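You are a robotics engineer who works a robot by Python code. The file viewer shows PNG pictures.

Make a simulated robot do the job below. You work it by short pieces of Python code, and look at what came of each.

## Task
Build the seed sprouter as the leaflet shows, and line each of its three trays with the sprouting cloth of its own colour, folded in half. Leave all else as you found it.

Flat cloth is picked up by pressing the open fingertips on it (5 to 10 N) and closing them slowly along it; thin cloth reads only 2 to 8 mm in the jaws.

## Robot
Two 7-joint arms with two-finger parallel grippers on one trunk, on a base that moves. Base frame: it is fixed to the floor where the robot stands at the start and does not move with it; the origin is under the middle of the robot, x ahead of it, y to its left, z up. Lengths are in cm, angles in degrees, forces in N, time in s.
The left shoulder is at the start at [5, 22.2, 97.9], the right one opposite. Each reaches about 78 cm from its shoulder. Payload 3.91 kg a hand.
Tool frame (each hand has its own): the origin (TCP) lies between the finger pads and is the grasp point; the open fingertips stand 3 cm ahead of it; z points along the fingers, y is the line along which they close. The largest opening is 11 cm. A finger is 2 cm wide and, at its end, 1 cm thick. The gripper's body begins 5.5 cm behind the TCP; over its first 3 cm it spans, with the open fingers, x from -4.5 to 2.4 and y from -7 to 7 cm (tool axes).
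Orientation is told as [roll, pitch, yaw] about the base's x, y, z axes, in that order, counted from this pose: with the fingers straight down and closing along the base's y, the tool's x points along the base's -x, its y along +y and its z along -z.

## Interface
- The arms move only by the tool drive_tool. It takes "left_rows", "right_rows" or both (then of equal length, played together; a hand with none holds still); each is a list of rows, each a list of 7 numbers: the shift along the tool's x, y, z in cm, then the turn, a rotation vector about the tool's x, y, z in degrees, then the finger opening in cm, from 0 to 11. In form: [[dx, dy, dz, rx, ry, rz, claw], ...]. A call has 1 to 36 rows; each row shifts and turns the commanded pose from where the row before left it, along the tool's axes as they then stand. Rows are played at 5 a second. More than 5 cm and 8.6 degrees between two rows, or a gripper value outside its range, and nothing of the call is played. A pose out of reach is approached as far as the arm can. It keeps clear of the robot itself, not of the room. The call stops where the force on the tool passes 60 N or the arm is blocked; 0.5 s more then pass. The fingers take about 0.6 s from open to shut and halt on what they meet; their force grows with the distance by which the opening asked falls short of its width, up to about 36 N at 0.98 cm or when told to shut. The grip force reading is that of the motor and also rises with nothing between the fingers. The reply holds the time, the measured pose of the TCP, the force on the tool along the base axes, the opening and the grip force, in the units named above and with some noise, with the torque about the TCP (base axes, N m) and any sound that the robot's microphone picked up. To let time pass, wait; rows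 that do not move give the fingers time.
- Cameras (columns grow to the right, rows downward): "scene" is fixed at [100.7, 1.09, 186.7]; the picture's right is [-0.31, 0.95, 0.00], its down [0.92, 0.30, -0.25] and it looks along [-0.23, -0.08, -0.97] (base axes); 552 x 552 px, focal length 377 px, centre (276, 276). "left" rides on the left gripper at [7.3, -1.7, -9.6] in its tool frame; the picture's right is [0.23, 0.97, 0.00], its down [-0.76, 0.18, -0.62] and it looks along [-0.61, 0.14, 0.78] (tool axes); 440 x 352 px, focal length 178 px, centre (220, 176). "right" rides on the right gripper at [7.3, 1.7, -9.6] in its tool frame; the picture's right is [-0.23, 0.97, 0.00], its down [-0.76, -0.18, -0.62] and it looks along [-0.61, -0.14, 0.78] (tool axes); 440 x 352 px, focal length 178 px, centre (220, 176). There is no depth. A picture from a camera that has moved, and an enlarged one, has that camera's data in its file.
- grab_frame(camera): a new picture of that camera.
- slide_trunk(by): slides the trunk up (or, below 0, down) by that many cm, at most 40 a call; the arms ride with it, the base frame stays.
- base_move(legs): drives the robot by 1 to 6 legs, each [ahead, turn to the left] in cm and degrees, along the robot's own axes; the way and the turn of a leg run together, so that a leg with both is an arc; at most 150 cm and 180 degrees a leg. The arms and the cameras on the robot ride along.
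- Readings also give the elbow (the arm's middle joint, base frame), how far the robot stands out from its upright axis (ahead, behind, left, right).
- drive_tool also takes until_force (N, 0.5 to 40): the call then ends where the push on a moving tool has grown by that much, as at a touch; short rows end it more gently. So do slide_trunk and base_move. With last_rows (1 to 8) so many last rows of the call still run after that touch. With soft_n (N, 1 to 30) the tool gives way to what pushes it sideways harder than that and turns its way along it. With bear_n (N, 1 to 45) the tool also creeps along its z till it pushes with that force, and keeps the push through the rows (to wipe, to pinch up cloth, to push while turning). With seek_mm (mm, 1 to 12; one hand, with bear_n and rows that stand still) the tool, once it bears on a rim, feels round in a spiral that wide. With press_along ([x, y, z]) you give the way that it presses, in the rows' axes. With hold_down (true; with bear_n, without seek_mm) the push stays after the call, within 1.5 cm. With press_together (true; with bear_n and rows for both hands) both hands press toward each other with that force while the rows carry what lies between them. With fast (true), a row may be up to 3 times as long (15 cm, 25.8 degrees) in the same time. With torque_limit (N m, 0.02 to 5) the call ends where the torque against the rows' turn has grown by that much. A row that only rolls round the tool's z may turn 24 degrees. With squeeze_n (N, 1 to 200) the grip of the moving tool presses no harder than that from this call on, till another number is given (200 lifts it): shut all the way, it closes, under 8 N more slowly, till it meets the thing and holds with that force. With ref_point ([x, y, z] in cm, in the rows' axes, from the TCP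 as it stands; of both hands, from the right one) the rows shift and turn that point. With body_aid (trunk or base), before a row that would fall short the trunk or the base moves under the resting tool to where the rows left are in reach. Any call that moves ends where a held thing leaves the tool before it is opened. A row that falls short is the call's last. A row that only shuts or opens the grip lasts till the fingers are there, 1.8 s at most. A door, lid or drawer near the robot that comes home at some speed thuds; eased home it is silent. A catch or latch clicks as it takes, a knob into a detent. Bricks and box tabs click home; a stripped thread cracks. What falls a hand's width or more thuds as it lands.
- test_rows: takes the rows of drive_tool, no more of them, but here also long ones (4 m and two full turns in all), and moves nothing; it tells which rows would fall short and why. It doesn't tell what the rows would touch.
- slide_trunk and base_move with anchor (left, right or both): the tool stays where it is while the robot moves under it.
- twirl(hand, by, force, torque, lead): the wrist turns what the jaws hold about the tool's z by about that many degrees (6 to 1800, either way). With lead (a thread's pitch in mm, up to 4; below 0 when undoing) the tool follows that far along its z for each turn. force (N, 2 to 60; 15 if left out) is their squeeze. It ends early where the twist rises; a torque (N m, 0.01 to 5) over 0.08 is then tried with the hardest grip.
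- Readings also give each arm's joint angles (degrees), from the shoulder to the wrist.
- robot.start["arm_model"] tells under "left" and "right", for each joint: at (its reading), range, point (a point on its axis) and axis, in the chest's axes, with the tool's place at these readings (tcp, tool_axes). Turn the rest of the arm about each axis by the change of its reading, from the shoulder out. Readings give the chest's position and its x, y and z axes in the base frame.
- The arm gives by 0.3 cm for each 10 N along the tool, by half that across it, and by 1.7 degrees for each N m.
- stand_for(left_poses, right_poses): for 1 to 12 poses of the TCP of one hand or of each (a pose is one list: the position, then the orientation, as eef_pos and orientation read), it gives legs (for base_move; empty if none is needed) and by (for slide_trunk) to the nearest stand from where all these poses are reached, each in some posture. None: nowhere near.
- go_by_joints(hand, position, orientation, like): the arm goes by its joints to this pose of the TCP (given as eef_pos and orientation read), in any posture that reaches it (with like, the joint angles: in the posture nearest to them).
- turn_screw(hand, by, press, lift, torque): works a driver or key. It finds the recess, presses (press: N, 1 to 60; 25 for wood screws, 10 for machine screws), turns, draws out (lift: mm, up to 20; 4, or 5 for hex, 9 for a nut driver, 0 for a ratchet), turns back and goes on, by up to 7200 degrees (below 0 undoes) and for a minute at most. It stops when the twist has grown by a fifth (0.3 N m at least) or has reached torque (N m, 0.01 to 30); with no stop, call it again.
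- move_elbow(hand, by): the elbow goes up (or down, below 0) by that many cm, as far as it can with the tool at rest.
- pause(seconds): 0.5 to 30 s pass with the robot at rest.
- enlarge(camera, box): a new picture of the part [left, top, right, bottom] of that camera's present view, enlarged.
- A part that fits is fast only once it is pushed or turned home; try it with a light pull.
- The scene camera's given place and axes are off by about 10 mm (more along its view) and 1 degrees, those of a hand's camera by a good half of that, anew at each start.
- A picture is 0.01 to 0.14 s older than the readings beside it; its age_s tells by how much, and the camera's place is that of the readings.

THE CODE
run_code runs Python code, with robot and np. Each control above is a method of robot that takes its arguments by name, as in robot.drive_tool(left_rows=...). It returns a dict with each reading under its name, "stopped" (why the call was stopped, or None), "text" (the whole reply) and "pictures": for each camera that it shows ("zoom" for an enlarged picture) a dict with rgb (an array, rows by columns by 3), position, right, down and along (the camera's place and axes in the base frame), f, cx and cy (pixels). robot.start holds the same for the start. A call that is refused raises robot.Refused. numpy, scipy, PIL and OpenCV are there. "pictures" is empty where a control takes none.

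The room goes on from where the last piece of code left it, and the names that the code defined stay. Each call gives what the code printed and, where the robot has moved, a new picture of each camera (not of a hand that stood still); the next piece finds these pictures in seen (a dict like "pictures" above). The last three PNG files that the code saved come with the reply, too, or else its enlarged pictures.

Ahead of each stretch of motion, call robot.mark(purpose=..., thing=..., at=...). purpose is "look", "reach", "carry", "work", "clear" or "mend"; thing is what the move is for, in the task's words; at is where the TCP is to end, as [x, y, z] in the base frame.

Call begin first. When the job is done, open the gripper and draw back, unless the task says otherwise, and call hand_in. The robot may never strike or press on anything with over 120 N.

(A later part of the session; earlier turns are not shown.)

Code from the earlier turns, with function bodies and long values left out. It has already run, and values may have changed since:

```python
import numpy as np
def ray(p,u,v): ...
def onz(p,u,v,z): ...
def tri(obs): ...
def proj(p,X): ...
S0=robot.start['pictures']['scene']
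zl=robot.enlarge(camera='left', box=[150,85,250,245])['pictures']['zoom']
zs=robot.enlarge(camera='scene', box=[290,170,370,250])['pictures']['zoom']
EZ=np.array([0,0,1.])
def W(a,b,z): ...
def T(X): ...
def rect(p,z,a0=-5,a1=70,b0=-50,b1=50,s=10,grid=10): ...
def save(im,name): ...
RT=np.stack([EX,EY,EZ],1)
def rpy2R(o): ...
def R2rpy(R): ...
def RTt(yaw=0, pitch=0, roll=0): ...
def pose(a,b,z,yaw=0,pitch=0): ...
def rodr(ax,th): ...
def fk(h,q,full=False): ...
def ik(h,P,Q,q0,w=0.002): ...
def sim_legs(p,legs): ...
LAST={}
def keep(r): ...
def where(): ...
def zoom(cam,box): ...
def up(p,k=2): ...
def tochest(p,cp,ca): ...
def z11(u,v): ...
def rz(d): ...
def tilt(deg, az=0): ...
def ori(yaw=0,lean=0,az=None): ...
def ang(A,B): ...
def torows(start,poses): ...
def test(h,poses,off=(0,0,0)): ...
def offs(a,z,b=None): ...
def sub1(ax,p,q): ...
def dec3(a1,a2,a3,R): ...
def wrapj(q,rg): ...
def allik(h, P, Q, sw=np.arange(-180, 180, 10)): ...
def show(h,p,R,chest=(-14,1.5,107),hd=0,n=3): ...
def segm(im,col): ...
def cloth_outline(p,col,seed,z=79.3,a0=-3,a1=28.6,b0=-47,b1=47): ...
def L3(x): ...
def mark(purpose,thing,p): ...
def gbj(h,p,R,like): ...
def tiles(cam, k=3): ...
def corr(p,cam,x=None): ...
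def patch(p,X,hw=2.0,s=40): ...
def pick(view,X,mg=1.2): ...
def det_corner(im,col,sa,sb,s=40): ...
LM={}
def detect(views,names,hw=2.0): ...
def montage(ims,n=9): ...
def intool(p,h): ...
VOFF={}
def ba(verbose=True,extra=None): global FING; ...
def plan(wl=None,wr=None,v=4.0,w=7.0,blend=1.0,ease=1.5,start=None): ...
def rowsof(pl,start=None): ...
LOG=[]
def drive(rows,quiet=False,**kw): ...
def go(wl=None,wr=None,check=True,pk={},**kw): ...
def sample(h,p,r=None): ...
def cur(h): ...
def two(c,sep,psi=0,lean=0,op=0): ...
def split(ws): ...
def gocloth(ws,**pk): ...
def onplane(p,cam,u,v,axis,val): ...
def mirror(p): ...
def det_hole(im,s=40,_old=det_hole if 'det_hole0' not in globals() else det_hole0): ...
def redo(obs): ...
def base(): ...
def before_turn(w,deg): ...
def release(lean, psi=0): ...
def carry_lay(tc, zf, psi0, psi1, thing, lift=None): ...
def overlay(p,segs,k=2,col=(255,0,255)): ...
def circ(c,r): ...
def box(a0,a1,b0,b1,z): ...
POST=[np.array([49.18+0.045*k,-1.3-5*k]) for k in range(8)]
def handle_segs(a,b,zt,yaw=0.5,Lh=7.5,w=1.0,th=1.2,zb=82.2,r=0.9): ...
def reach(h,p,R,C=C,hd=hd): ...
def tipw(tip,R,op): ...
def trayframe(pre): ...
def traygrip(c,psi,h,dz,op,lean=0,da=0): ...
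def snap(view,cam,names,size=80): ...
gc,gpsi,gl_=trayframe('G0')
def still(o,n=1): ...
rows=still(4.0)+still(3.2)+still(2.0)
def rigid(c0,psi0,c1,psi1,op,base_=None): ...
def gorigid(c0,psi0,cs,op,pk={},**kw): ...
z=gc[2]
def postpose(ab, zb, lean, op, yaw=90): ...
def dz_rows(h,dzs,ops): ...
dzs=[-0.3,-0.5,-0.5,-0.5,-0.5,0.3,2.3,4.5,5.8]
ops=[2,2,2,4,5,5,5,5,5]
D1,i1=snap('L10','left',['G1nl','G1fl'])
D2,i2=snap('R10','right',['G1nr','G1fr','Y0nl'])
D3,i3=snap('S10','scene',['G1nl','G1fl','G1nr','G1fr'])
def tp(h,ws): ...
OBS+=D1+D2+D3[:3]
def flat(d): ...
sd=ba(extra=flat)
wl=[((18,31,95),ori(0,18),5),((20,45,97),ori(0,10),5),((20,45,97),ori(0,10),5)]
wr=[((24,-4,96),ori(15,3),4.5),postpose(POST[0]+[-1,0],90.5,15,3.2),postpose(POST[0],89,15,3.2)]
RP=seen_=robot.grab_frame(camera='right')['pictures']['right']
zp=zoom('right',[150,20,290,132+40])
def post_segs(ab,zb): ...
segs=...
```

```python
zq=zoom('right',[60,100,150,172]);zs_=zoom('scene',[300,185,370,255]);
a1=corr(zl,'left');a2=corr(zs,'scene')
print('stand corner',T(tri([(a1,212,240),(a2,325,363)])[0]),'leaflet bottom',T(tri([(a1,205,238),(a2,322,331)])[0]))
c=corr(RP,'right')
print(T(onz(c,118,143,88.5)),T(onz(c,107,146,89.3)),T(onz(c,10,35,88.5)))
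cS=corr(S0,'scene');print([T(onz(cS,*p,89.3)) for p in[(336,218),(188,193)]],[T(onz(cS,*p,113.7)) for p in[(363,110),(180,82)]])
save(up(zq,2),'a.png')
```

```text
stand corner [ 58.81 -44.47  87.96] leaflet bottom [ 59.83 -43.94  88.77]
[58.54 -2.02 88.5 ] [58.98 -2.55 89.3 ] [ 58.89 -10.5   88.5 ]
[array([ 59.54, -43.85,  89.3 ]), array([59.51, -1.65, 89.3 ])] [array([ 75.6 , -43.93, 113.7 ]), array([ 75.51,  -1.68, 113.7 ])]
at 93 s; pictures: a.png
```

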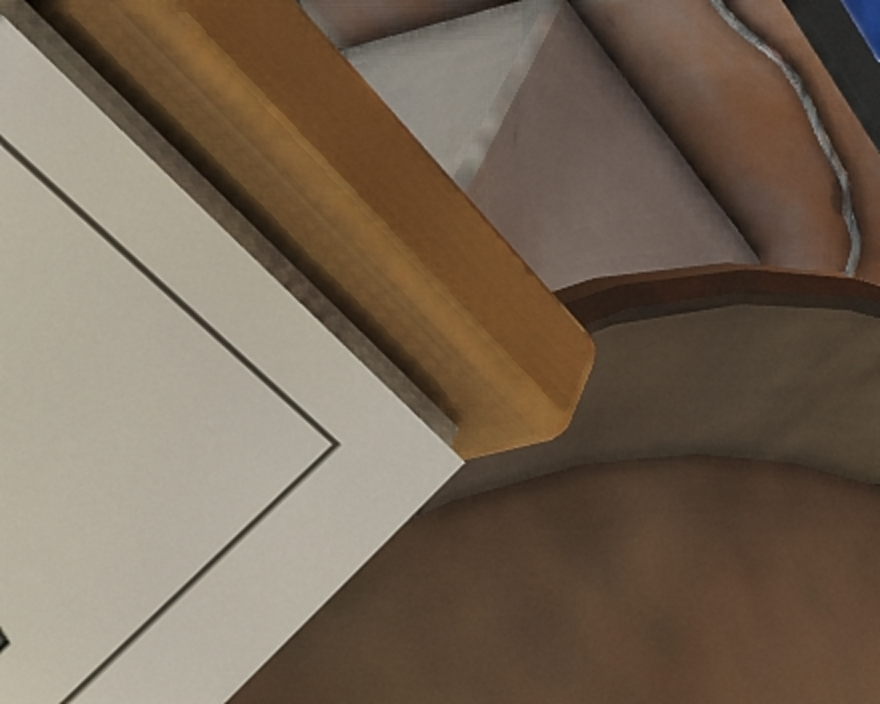

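```python
OPP=0.8
def grip_post(k,ln,name):
    mark('reach',name,postpose(POST[k],82.2,ln,3.2)[0])
    pl=plan(None,[postpose(POST[k],82.2,ln,3.2)],v=2.2)
    P,R,_=pl['right'][-1];pl['right']+=[(P,R,2.4),(P,R,OPP)]
    r=drive(rowsof(pl),quiet=True)
    P1=cur('right')[0];print('grip',LAST['right_opening'],LAST['right_finger_force'],P1-P,LAST['right_contact_force'])
    assert 1.6<LAST['right_opening']<2.2 and not r['stopped']
def carry_post(k,ln,hole,zt,name,zc=None,hover=2.0):
    zc=zc or max(91.5,zt+8.7)
    ws=[postpose(POST[k],86,ln,OPP),postpose(POST[k]+[-1.5,0],zc,ln,OPP),postpose(hole[:2],zc,ln,OPP),postpose(hole[:2],zt+hover,ln,OPP)]
    mark('carry',name,postpose(hole[:2],zt,ln,OPP)[0])
    r=go(None,ws,pk=dict(start={'right':cur('right')[:2]+(OPP,)},v=[2,3,4,2.2],blend=1.2,ease=2),quiet=True)
    print('hover',cur('right')[0]-ws[-1][0],ang(cur('right')[1],ws[-1][1]),LAST['right_opening'],RT.T@np.array(LAST['right_contact_force']))
    return r
def drive(rows,quiet=False,**kw):
    r=keep(robot.drive_tool(**rows,**kw));LOG.append(r['text'])
    known=('time','left_','right_','trunk travel','robot x','stands out','chest ','at ','left joints allow','right joints allow','stops so far')
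    ex=[l for l in r['text'].split('\n') if not l.startswith(known)]
    if not quiet or ex or r['stopped']: print('t',r['time'],'stopped',r['stopped'],ex)
    return r
grip_post(0,15,'post 1')
carry_post(0,15,LM['G1fl'],82.79,'post 1',zc=89);where()
def heldpost(ln):
    P,R,_=cur('right');R0_=ori(90,ln);ax=R@R0_.T@EZ;G=P+1.3*R[:,2];return G-3.5*ax,ax
def look_post(view,name,ln,fn='a.png'):
    D,ims=snap(view,'right',[name]);zp=zoom('right',[175,95,265,167]);b,ax=heldpost(ln)
    segs=[circ(b,1.0),circ(b-1.3*ax,0.2),circ(b-0.7*ax,0.5),circ(LM[name],0.55)]
    im=overlay(corr(zp,'right'),segs,2);
    if ims: im[:160,:160]=ims[0]
    save(im,fn)
    if D: X=T(onz(corr(D[0][2],'right'),*D[0][3],LM[name][2]));print('hole seen',X,'model',LM[name],'peg',b-1.3*ax);return X
look_post('R11','G1fl',15)
```

```text
grip 1.89 35.4 [-0.   -0.06  0.02] [3.5, 0.8, -2.6]
hover [0.06 0.13 0.08] 0.18759858935971252 1.89 [-1.24  1.28  0.1 ]
base [-15.33   1.84] 17.8 chest [-15.26   1.59 116.79]
left [20.05 44.88 97.12] [  0.2 -10.4  -0.2] open 4.97 grip 0.0 F [ 0.17 -0.23 -0.9 ] q [96.7, 63.3, -100.3, 102.8, 87.9, -75.6, 21.7] elbow [-10.85  53.37 118.2 ]
right [24.27 27.39 89.59] [  0.1 -15.1  90.1] open 1.89 grip 36.2 F [-1.24  1.28  0.1 ] q [76.1, -2.0, -88.5, 71.0, 76.1, -72.2, 0.8] elbow [ 22.86  -6.33 109.7 ]
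hole seen [24.32 27.47 82.79] model [24.34 27.6  82.79] peg [24.39 27.74 83.57]
at 99 s; pictures: scene, right, a.png
```

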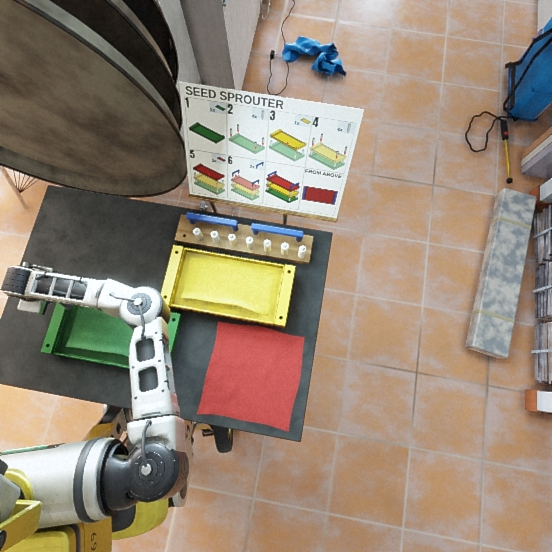

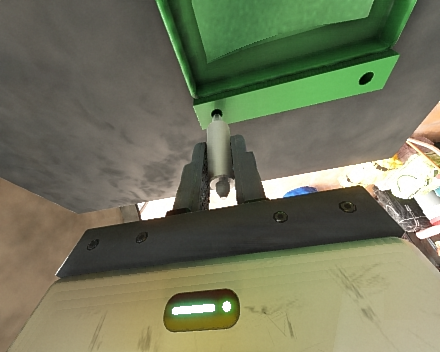

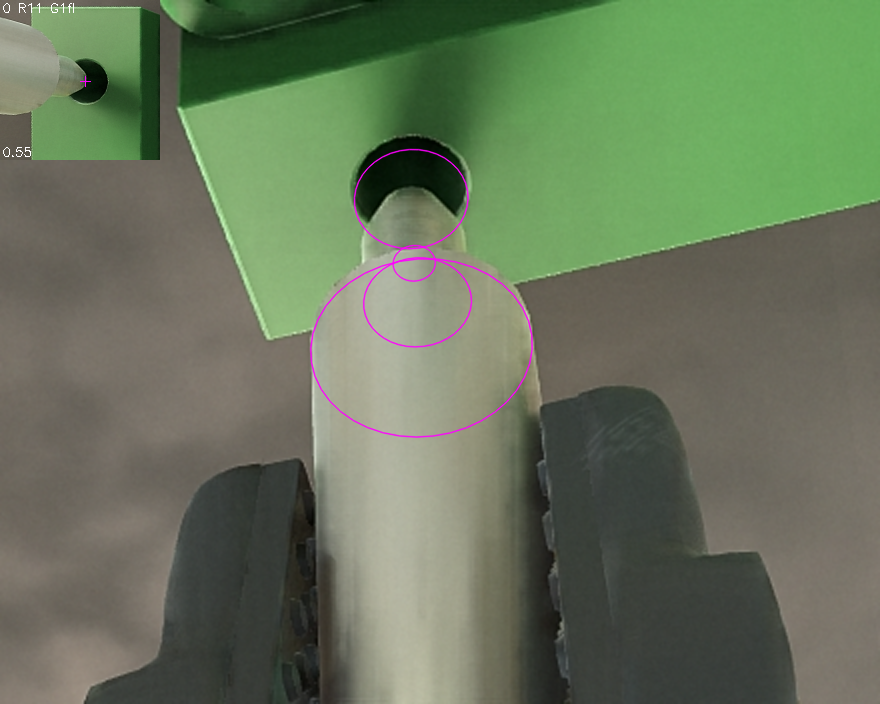

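```python
zp=zoom('right',[155,100,285,204]);b,ax=heldpost(15)
segs=[circ(b,1.0),circ(b-2.0*ax,0.2),circ(b-1.4*ax,0.5),circ(b+5.5*ax,1.0),circ(b+6.8*ax,0.2),circ(b+6.2*ax,0.5)]
save(overlay(corr(zp,'right'),segs,2.4),'a.png')
zl_=zoom('left',[0,0,150,120]);save(up(zl_,2),'b.png')
save(up(zoom('scene',[322,112,352,142]),1.2),'c.png')
```

```text
at 99 s; pictures: a.png, b.png, c.png
```

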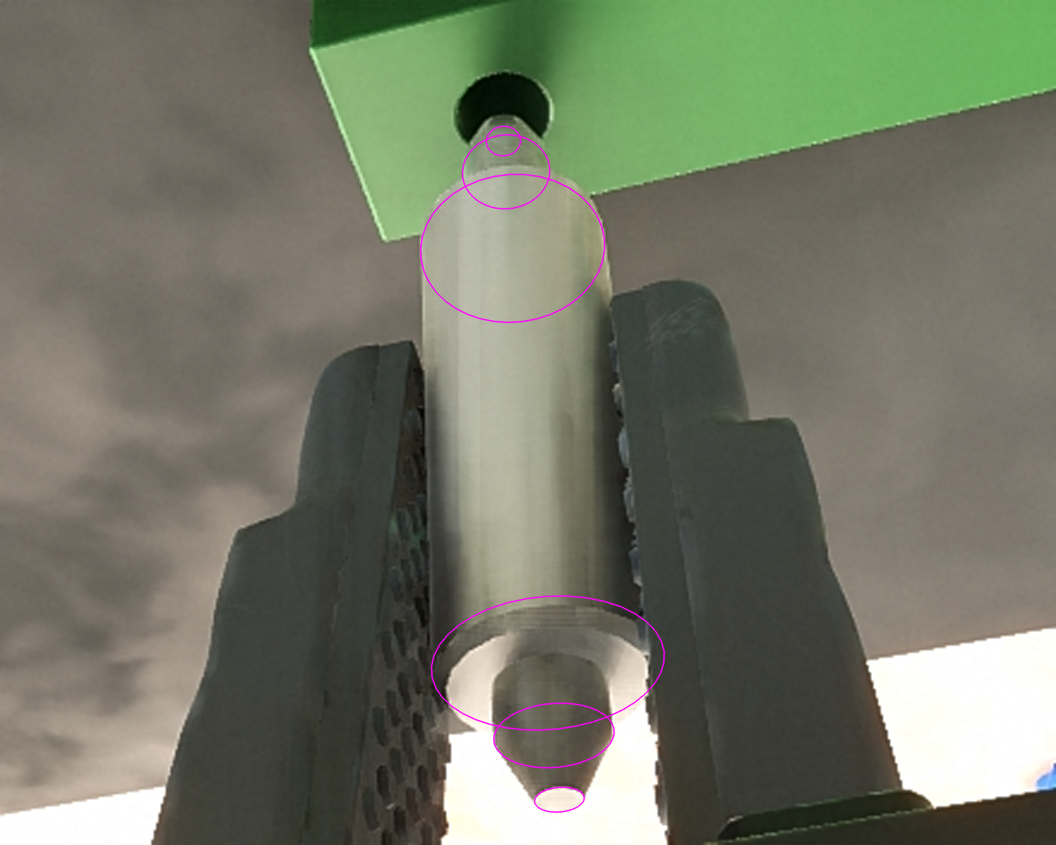

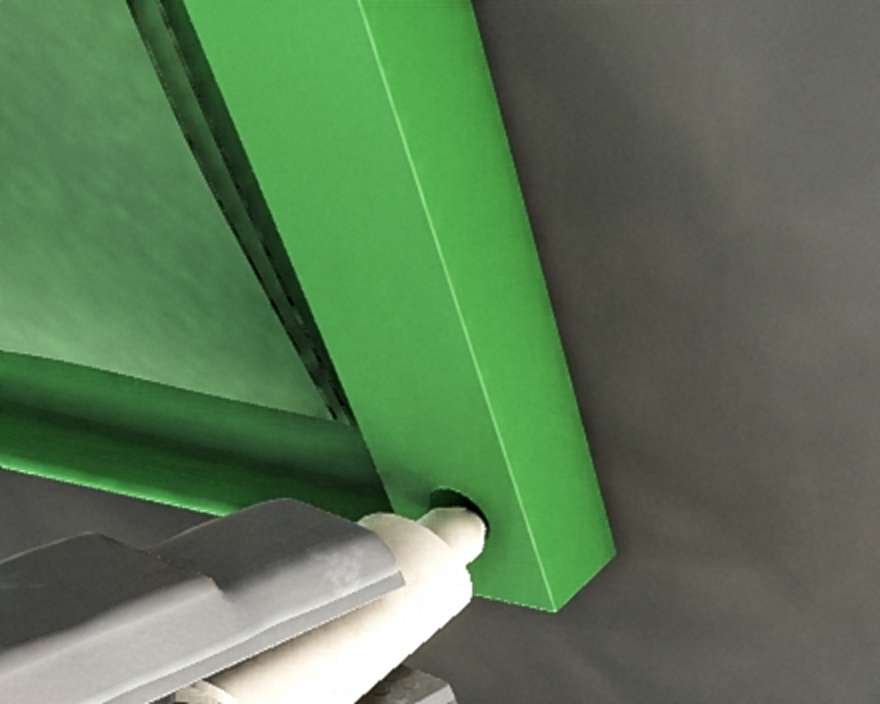

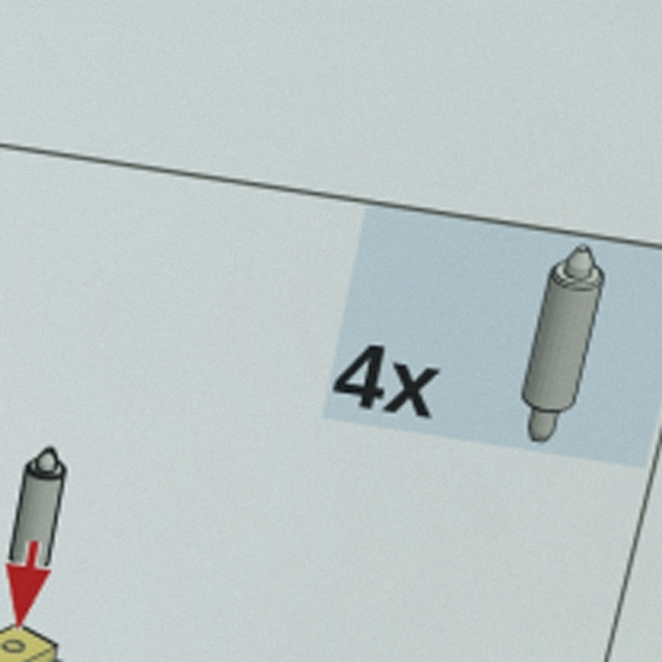

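```python
def rel_rows(h,ds,op):
    P,R,_=cur(h);ops=np.broadcast_to(op,len(ds));return torows((P,R),[(P+np.array(d,float),R,o) for d,o in zip(ds,ops)])
def F(h='right'): return RT.T@np.array(LAST[h+'_contact_force'])
mark('work','post 1',postpose(LM['G1fl'][:2],82.79,15,0)[0])
ds=[(-0.05,-0.2,-0.1)]+[(-0.05,-0.2,-z) for z in np.arange(0.4,3.2,0.3)]
r=drive({'right_rows':rel_rows('right',ds,OPP)},until_force=30);print(heldpost(15),F(),LAST['right_opening'])
zp=zoom('right',[155,100,285,204]);b,ax=heldpost(15)
segs=[circ(b,1.0),circ(b+5.5*ax,1.0),circ(b+6.8*ax,0.2)]
save(overlay(corr(zp,'right'),segs,2),'a.png');save(up(zoom('left',[40,40,150,128]),2),'b.png')
```

```text
t 101.8 stopped None []
(array([24.36, 27.52, 83.06]), array([ 0., -0.,  1.])) [-3.07 -3.21 25.1 ] 1.89
at 102 s; pictures: scene, right, a.png, b.png
```

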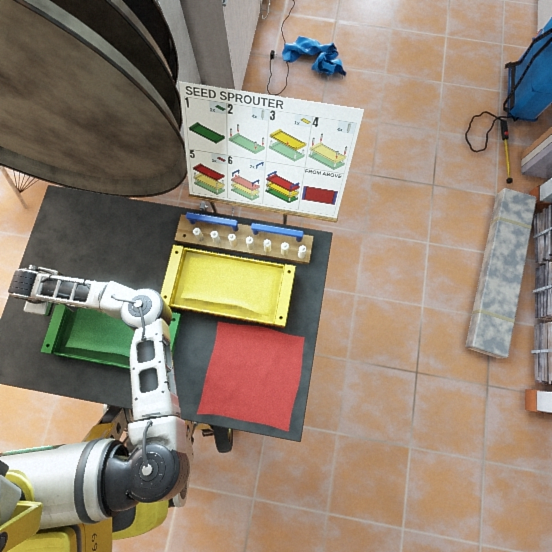

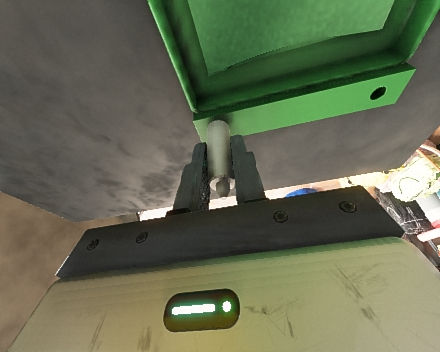

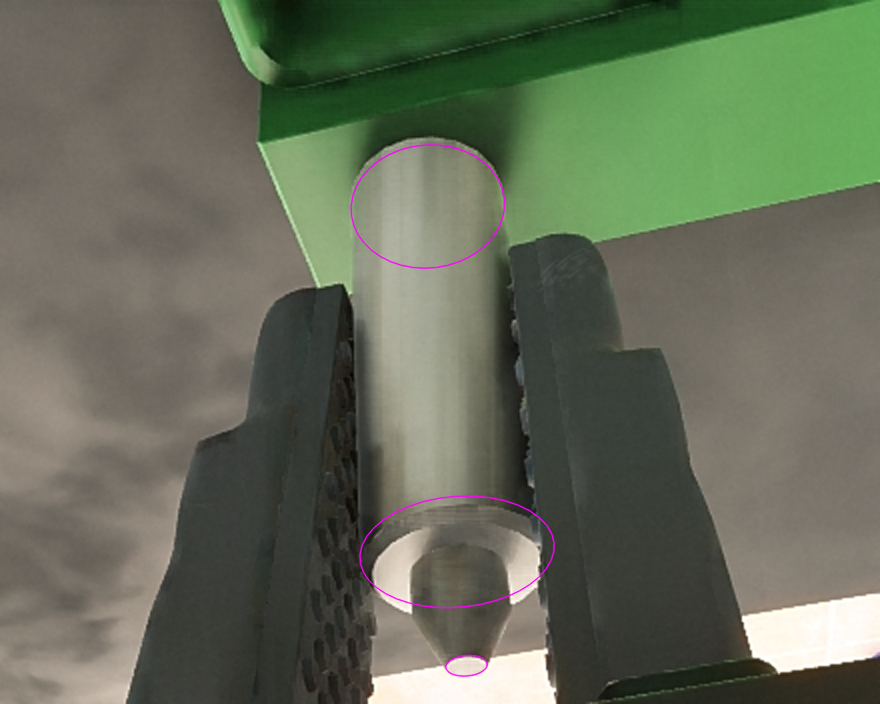

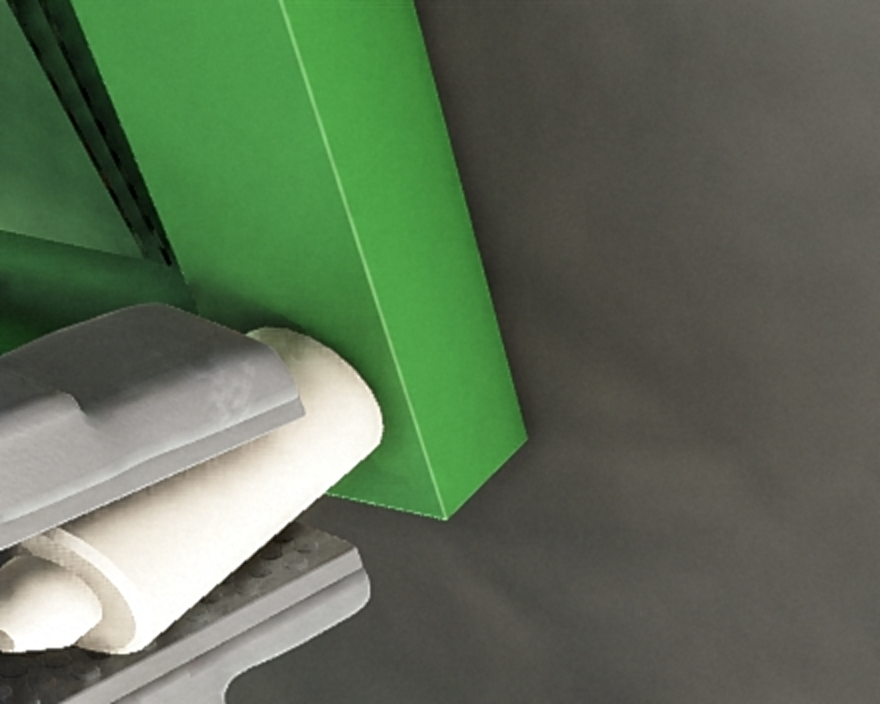

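```python
def down_in_tool(h): return L3(cur(h)[1].T@np.array([0,0,-1.]))
r=drive({'right_rows':still(OPP,6)},bear_n=45,press_along=down_in_tool('right'));print(heldpost(15),F(),LAST['right_opening']);print(r['text'])
zp=zoom('right',[155,100,285,204]);b,ax=heldpost(15)
segs=[circ(b,1.0),circ(b+5.5*ax,1.0),circ(b+6.8*ax,0.2)]
save(overlay(corr(zp,'right'),segs,2),'a.png');save(up(zoom('left',[40,40,150,128]),2),'b.png')
```

```text
t 103.3 stopped None []
(array([24.37, 27.73, 82.53]), array([-0.  , -0.03,  1.  ])) [-3.71 -4.94 40.1 ] 1.91
time: 103.3
left_eef_pos: [108.29, -78.67, 97.27]
left_orientation: [0.4, -10.5, -172.3]
left_contact_force: [0.1, -0.7, -0.6]
left_mean force: [-0.07, -0.47, -0.58]
left_wrist_torque: [0.1, 0.0, 0.05]
left_opening: 4.97
left_finger_force: 0.0
left_joint angles: [96.7, 63.4, -100.2, 102.8, 88.0, -75.7, 21.7]
left_elbow: [139.9, -83.0, 118.1]
right_eef_pos: [101.56, -61.96, 87.24]
right_orientation: [-0.1, -16.5, -81.9]
right_contact_force: [3.0, 5.4, 40.1]
right_mean force: [2.58, 6.02, 37.82]
right_wrist_torque: [0.17, 0.15, -0.14]
right_opening: 1.91
right_finger_force: 35.2
right_joint angles: [74.2, -1.7, -90.6, 69.9, 75.2, -68.2, 0.0]
right_elbow: [98.5, -28.2, 108.6]
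right joints allow a turn about the tool's z of: [200.0, -170.0]
trunk travel left (down, up): [-41.0, 7.3]
robot x, y, heading: [137.25, -31.34, -154.3]
stands out: [51.0, 29.0, 54.0, 29.0]
chest position: [137.36, -30.86, 116.67]
chest axes: [[-0.9009, -0.434, 0.0033], [0.434, -0.9009, 0.0013], [0.0024, 0.0026, 1.0]]
stops so far: 1
at 103 s; pictures: scene, right, a.png, b.png
```

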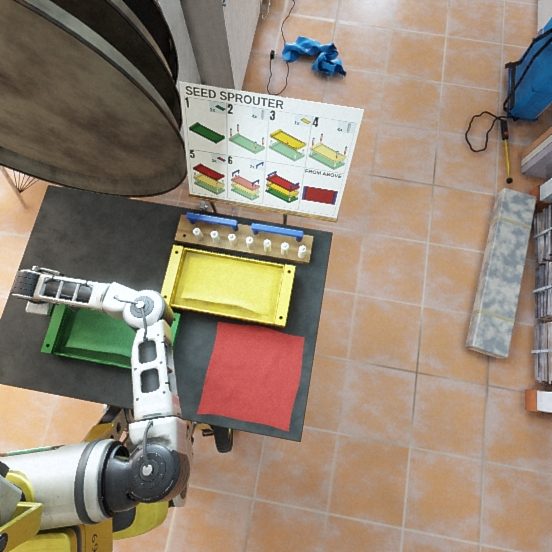

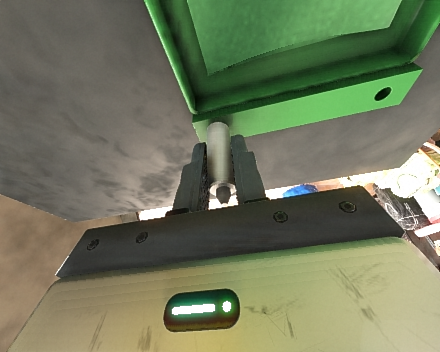

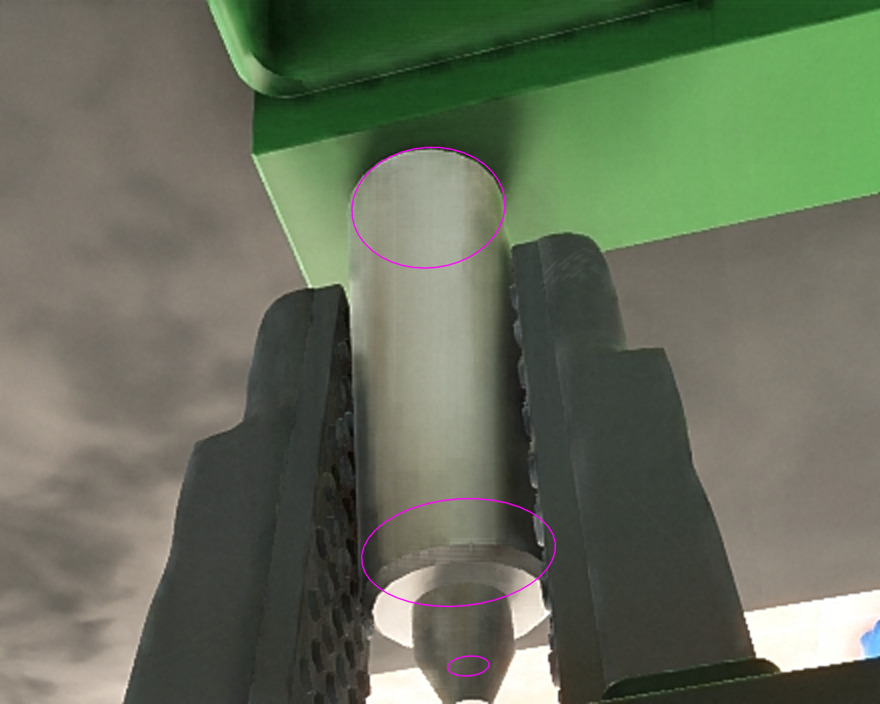

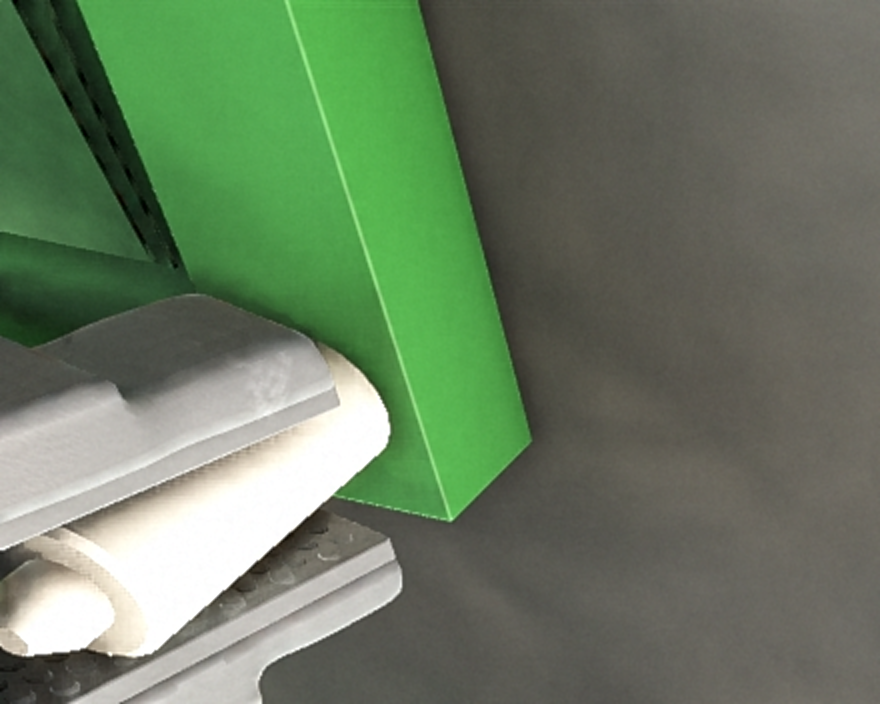

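```python
za_=zoom('left',[20,90,93,148]);zb_=zoom('right',[187,165,260,223]);zc_=zoom('right',[182,100,255,158])
save(np.hstack([up(za_,1.5),up(zb_,1.5),up(zc_,1.5)]),'a.png')
pr=corr(zb_,'right');print(T(pr['position']),T(corr(zp,'right')['position']))
```

```text
[22.73 17.32 94.85] [22.73 17.32 94.85]
at 103 s; pictures: a.png
```

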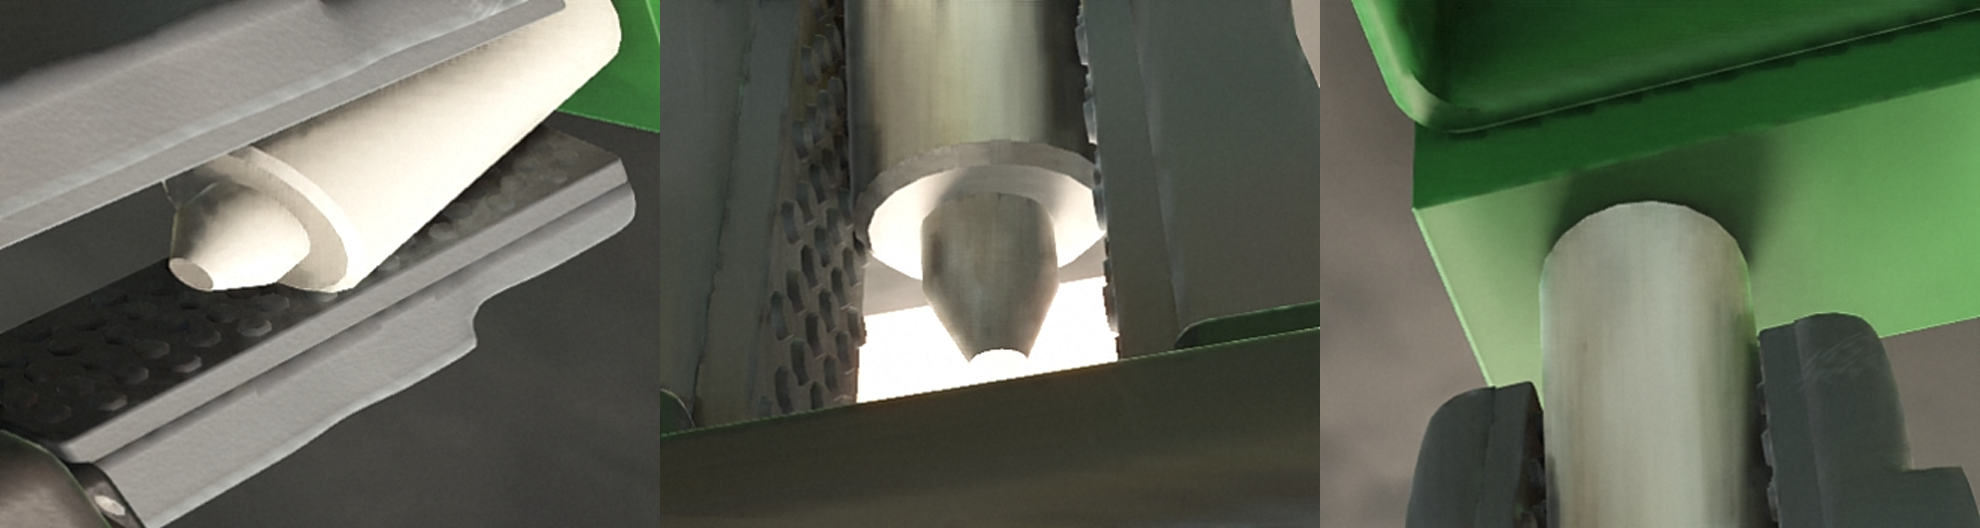

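```python
pl_=corr(za_,'left');X,res=tri([(pl_,190/1.5,273/1.5),(pr,339/1.5,362/1.5)]);print(T(X),res)
zl2_=zoom('left',[60,90,133,148]);pl2=corr(zl2_,'left');pc_=corr(zc_,'right')
X2,res=tri([(corr(zoom('left',[40,40,150,128]),'left'),451/2,520/2),(corr(zp,'right'),318/2,300/2)])
t=T(X)
segs=[circ((t[0],t[1],82.79),1.0),circ((t[0],t[1],83.09),1.0),box(9.33,26.34,26.1,29.1,82.79)]
save(np.hstack([overlay(pl2,segs,2),overlay(pc_,segs,2)]),'a.png')
```

```text
[24.4  27.53 89.82] [0.03 0.03]
at 103 s; pictures: a.png
```

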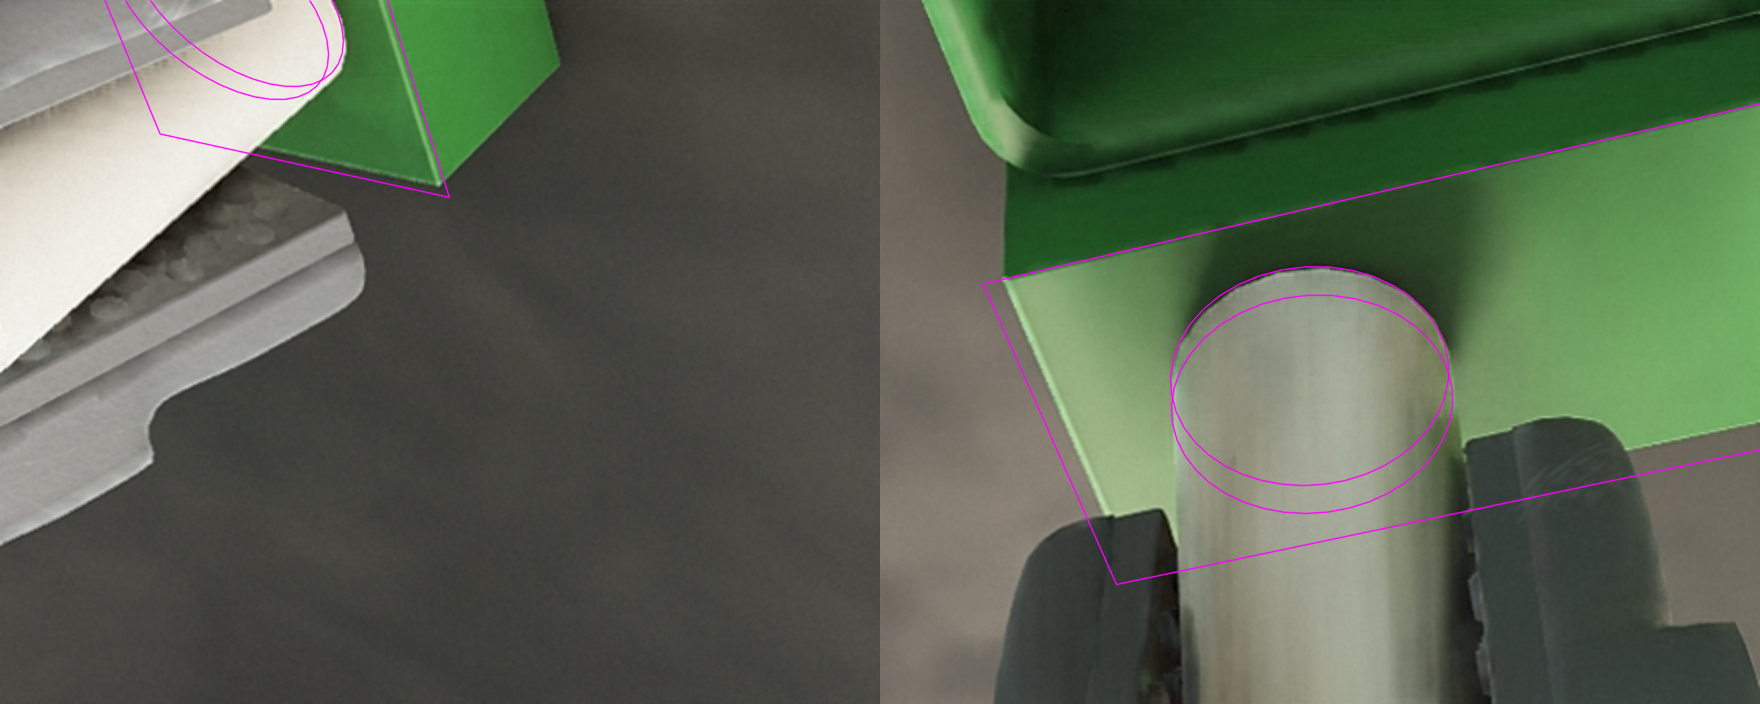

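```python
mark('work','post 1',cur('right')[0]+[0,0,1])
r=drive({'right_rows':rel_rows('right',[(0,0,z) for z in(0.7,1.4,2.0,2.4,2.7,2.7,2.7,2.7)],OPP)});print(heldpost(15),F(),r.get('right_mean force'))
zl2_=zoom('left',[40,40,150,128]);pl2=corr(zl2_,'left');pc_=corr(zoom('right',[182,100,255,158]),'right')
segs=[circ((t[0],t[1],82.79),1.0),box(9.5,26.2,26.1,29.0,82.79)]
save(np.hstack([overlay(pl2,segs,2),overlay(pc_,segs,2)]),'a.png')
```

```text
t 105.0 stopped None []
(array([24.38, 27.68, 83.07]), array([ 0.  , -0.01,  1.  ])) [-0.92  3.56 -2.2 ] [1.34, -3.19, -2.51]
at 105 s; pictures: scene, right, a.png
```

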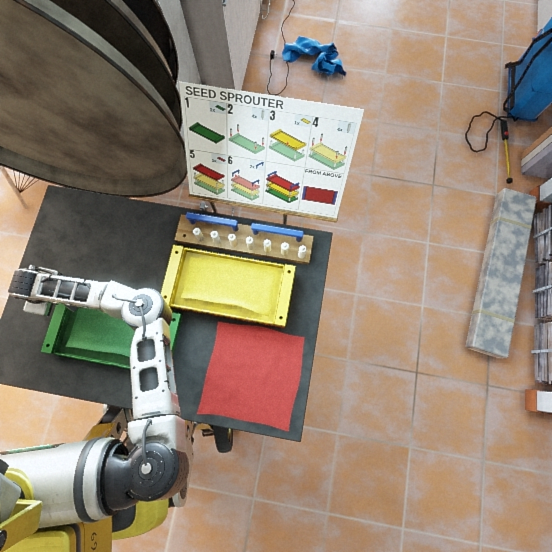

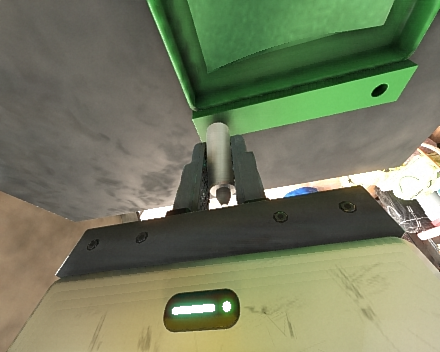

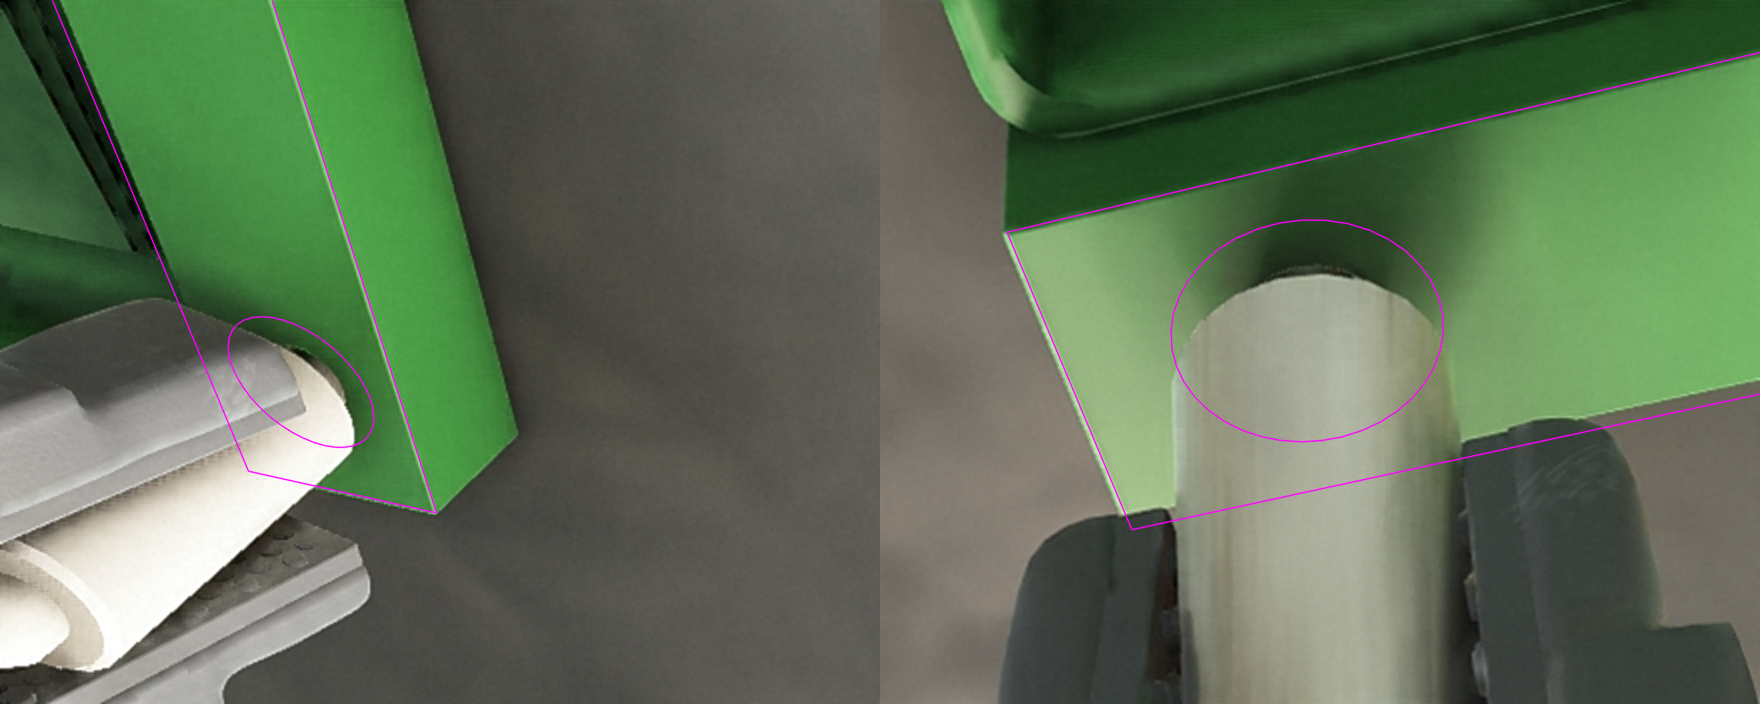

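```python
mark('mend','post 1',cur('right')[0]+[0,0,2])
r=drive({'right_rows':rel_rows('right',[(0,0,z) for z in(0.5,1.3,2.0,2.2)],OPP)});print(heldpost(15),F())
zL=zoom('left',[0,70,110,158]);zR=zoom('right',[150,95,290,207]);cL=corr(zL,'left');cR=corr(zR,'right')
b,ax=heldpost(15);b=b+0.27*ax
segs=[circ(b,1.0),circ(b-1.7*ax,0.2),circ(b-1.1*ax,0.5),circ(b+5.6*ax,1.0),circ(b+7.0*ax,0.2),circ(LM['G1fl'],0.55)]
save(overlay(cL,segs,3),'a.png');save(overlay(cR,segs,3),'b.png');print(b)
```

```text
t 106.2 stopped None []
(array([24.41, 27.59, 85.19]), array([-0., -0.,  1.])) [-2.88  1.11 -2.1 ]
[24.41 27.59 85.46]
at 106 s; pictures: scene, right, a.png, b.png
```

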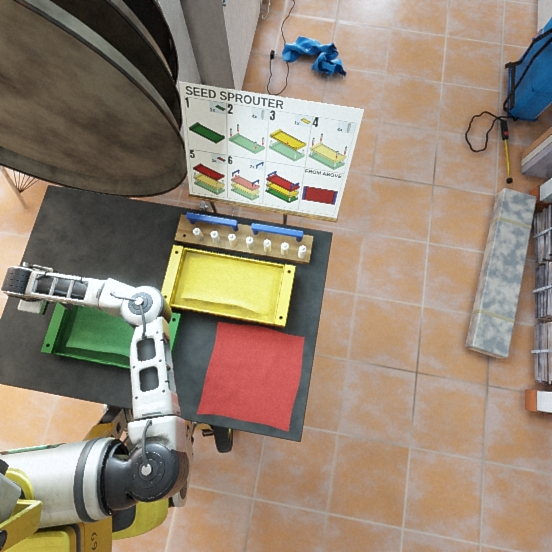

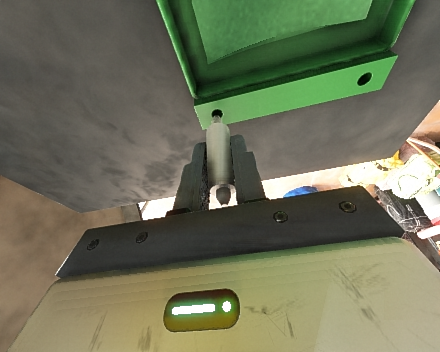

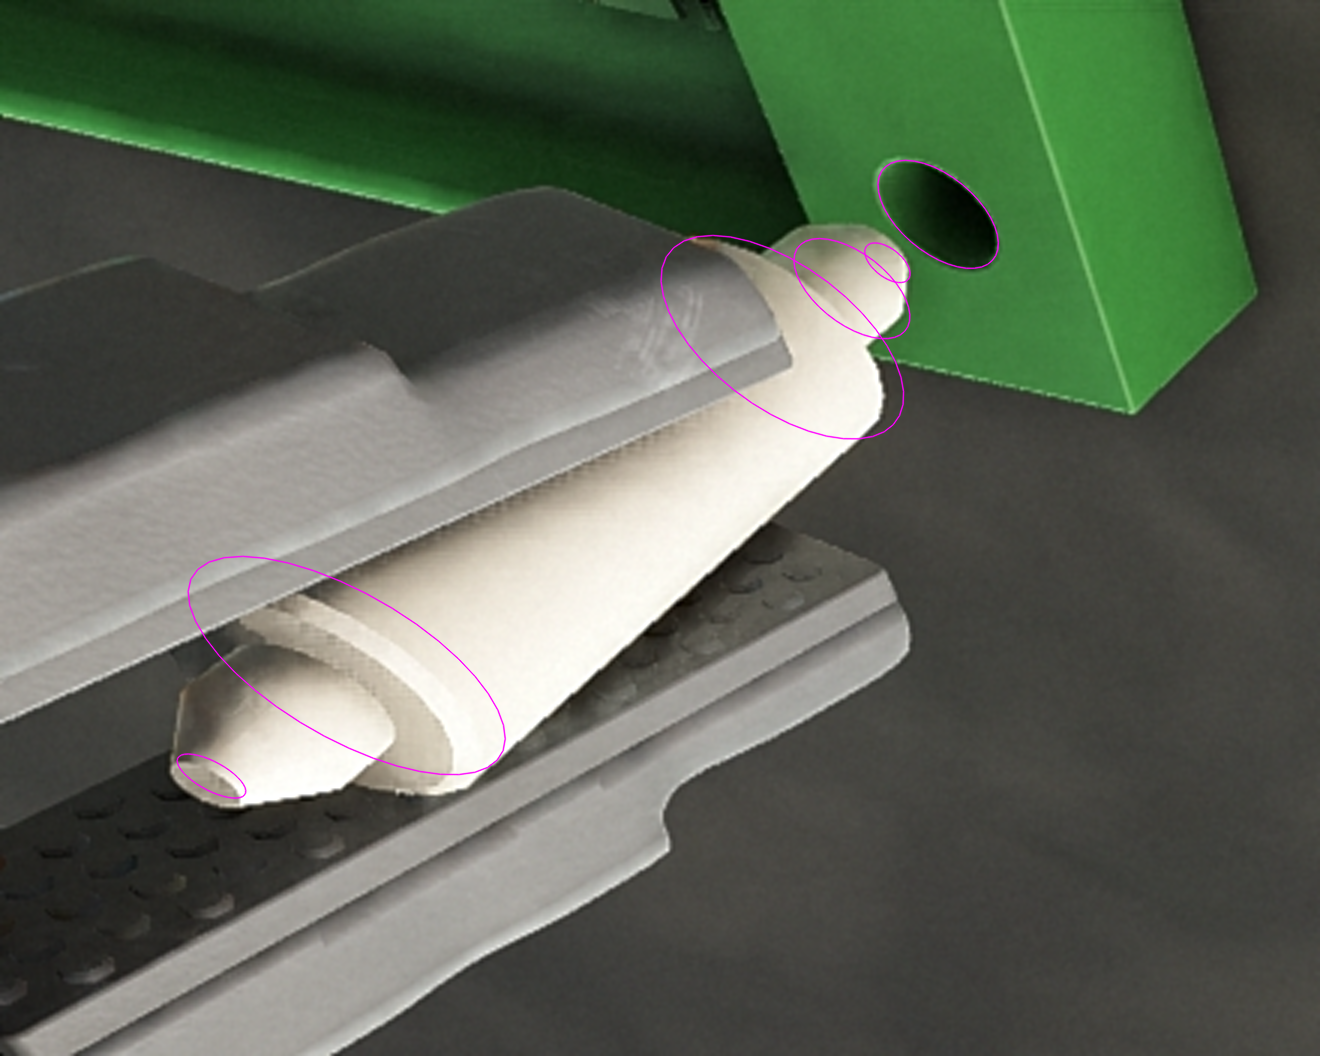

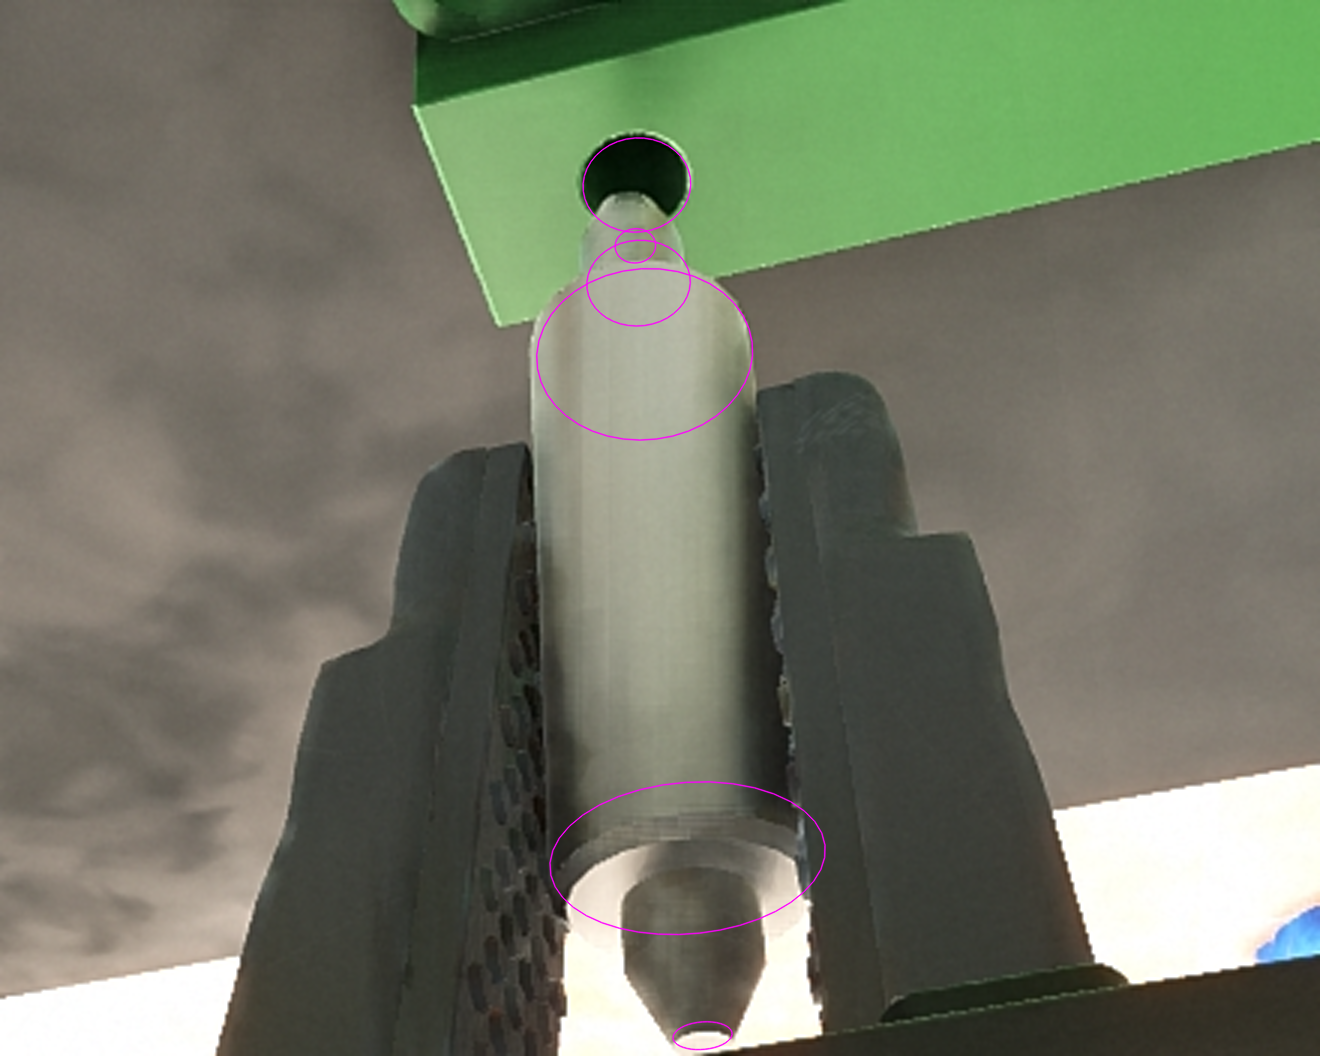

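```python
top,r1=tri([(cL,206/3,783/3),(cR,704/3,1045/3)]);bot,r2=tri([(cL,884/3,252/3),(cR,628/3,212/3)]);top=T(top);bot=T(bot)
print(top,r1,bot,r2,np.linalg.norm(top-bot),np.degrees((top-bot)[:2]/np.linalg.norm(top-bot)))
ax=(top-bot)/np.linalg.norm(top-bot)
def circ3(c,ax,r):
    u=np.cross(ax,[1,0,0]);u/=np.linalg.norm(u);v=np.cross(ax,u);return [c+r*(u*np.cos(t)+v*np.sin(t)) for t in np.linspace(0,2*np.pi,40)]
segs=[circ3(top,ax,0.2),circ3(top-1.2*ax,ax,0.85),circ3(top-1.35*ax,ax,1.0),circ3(top-6.7*ax,ax,1.0),circ3(bot,ax,0.25),circ3(bot+0.5*ax,ax,0.5)]
save(overlay(cL,segs,3),'a.png');save(overlay(cR,segs,3),'b.png')
print('hole by right',T(onz(cR,635/3,180/3,82.79)),'by left',T(onz(cL,937/3,213/3,82.79)),T(tri([(cR,635/3,180/3),(cL,937/3,213/3)])[0]))
```

```text
[24.41 27.57 92.52] [0.01 0.01] [24.44 27.4  83.49] [0.02 0.02] 9.039483626788842 [-0.19  1.12]
hole by right [24.34 27.52 82.79] by left [24.32 27.59 82.79] [24.35 27.55 82.74]
at 106 s; pictures: a.png, b.png
```

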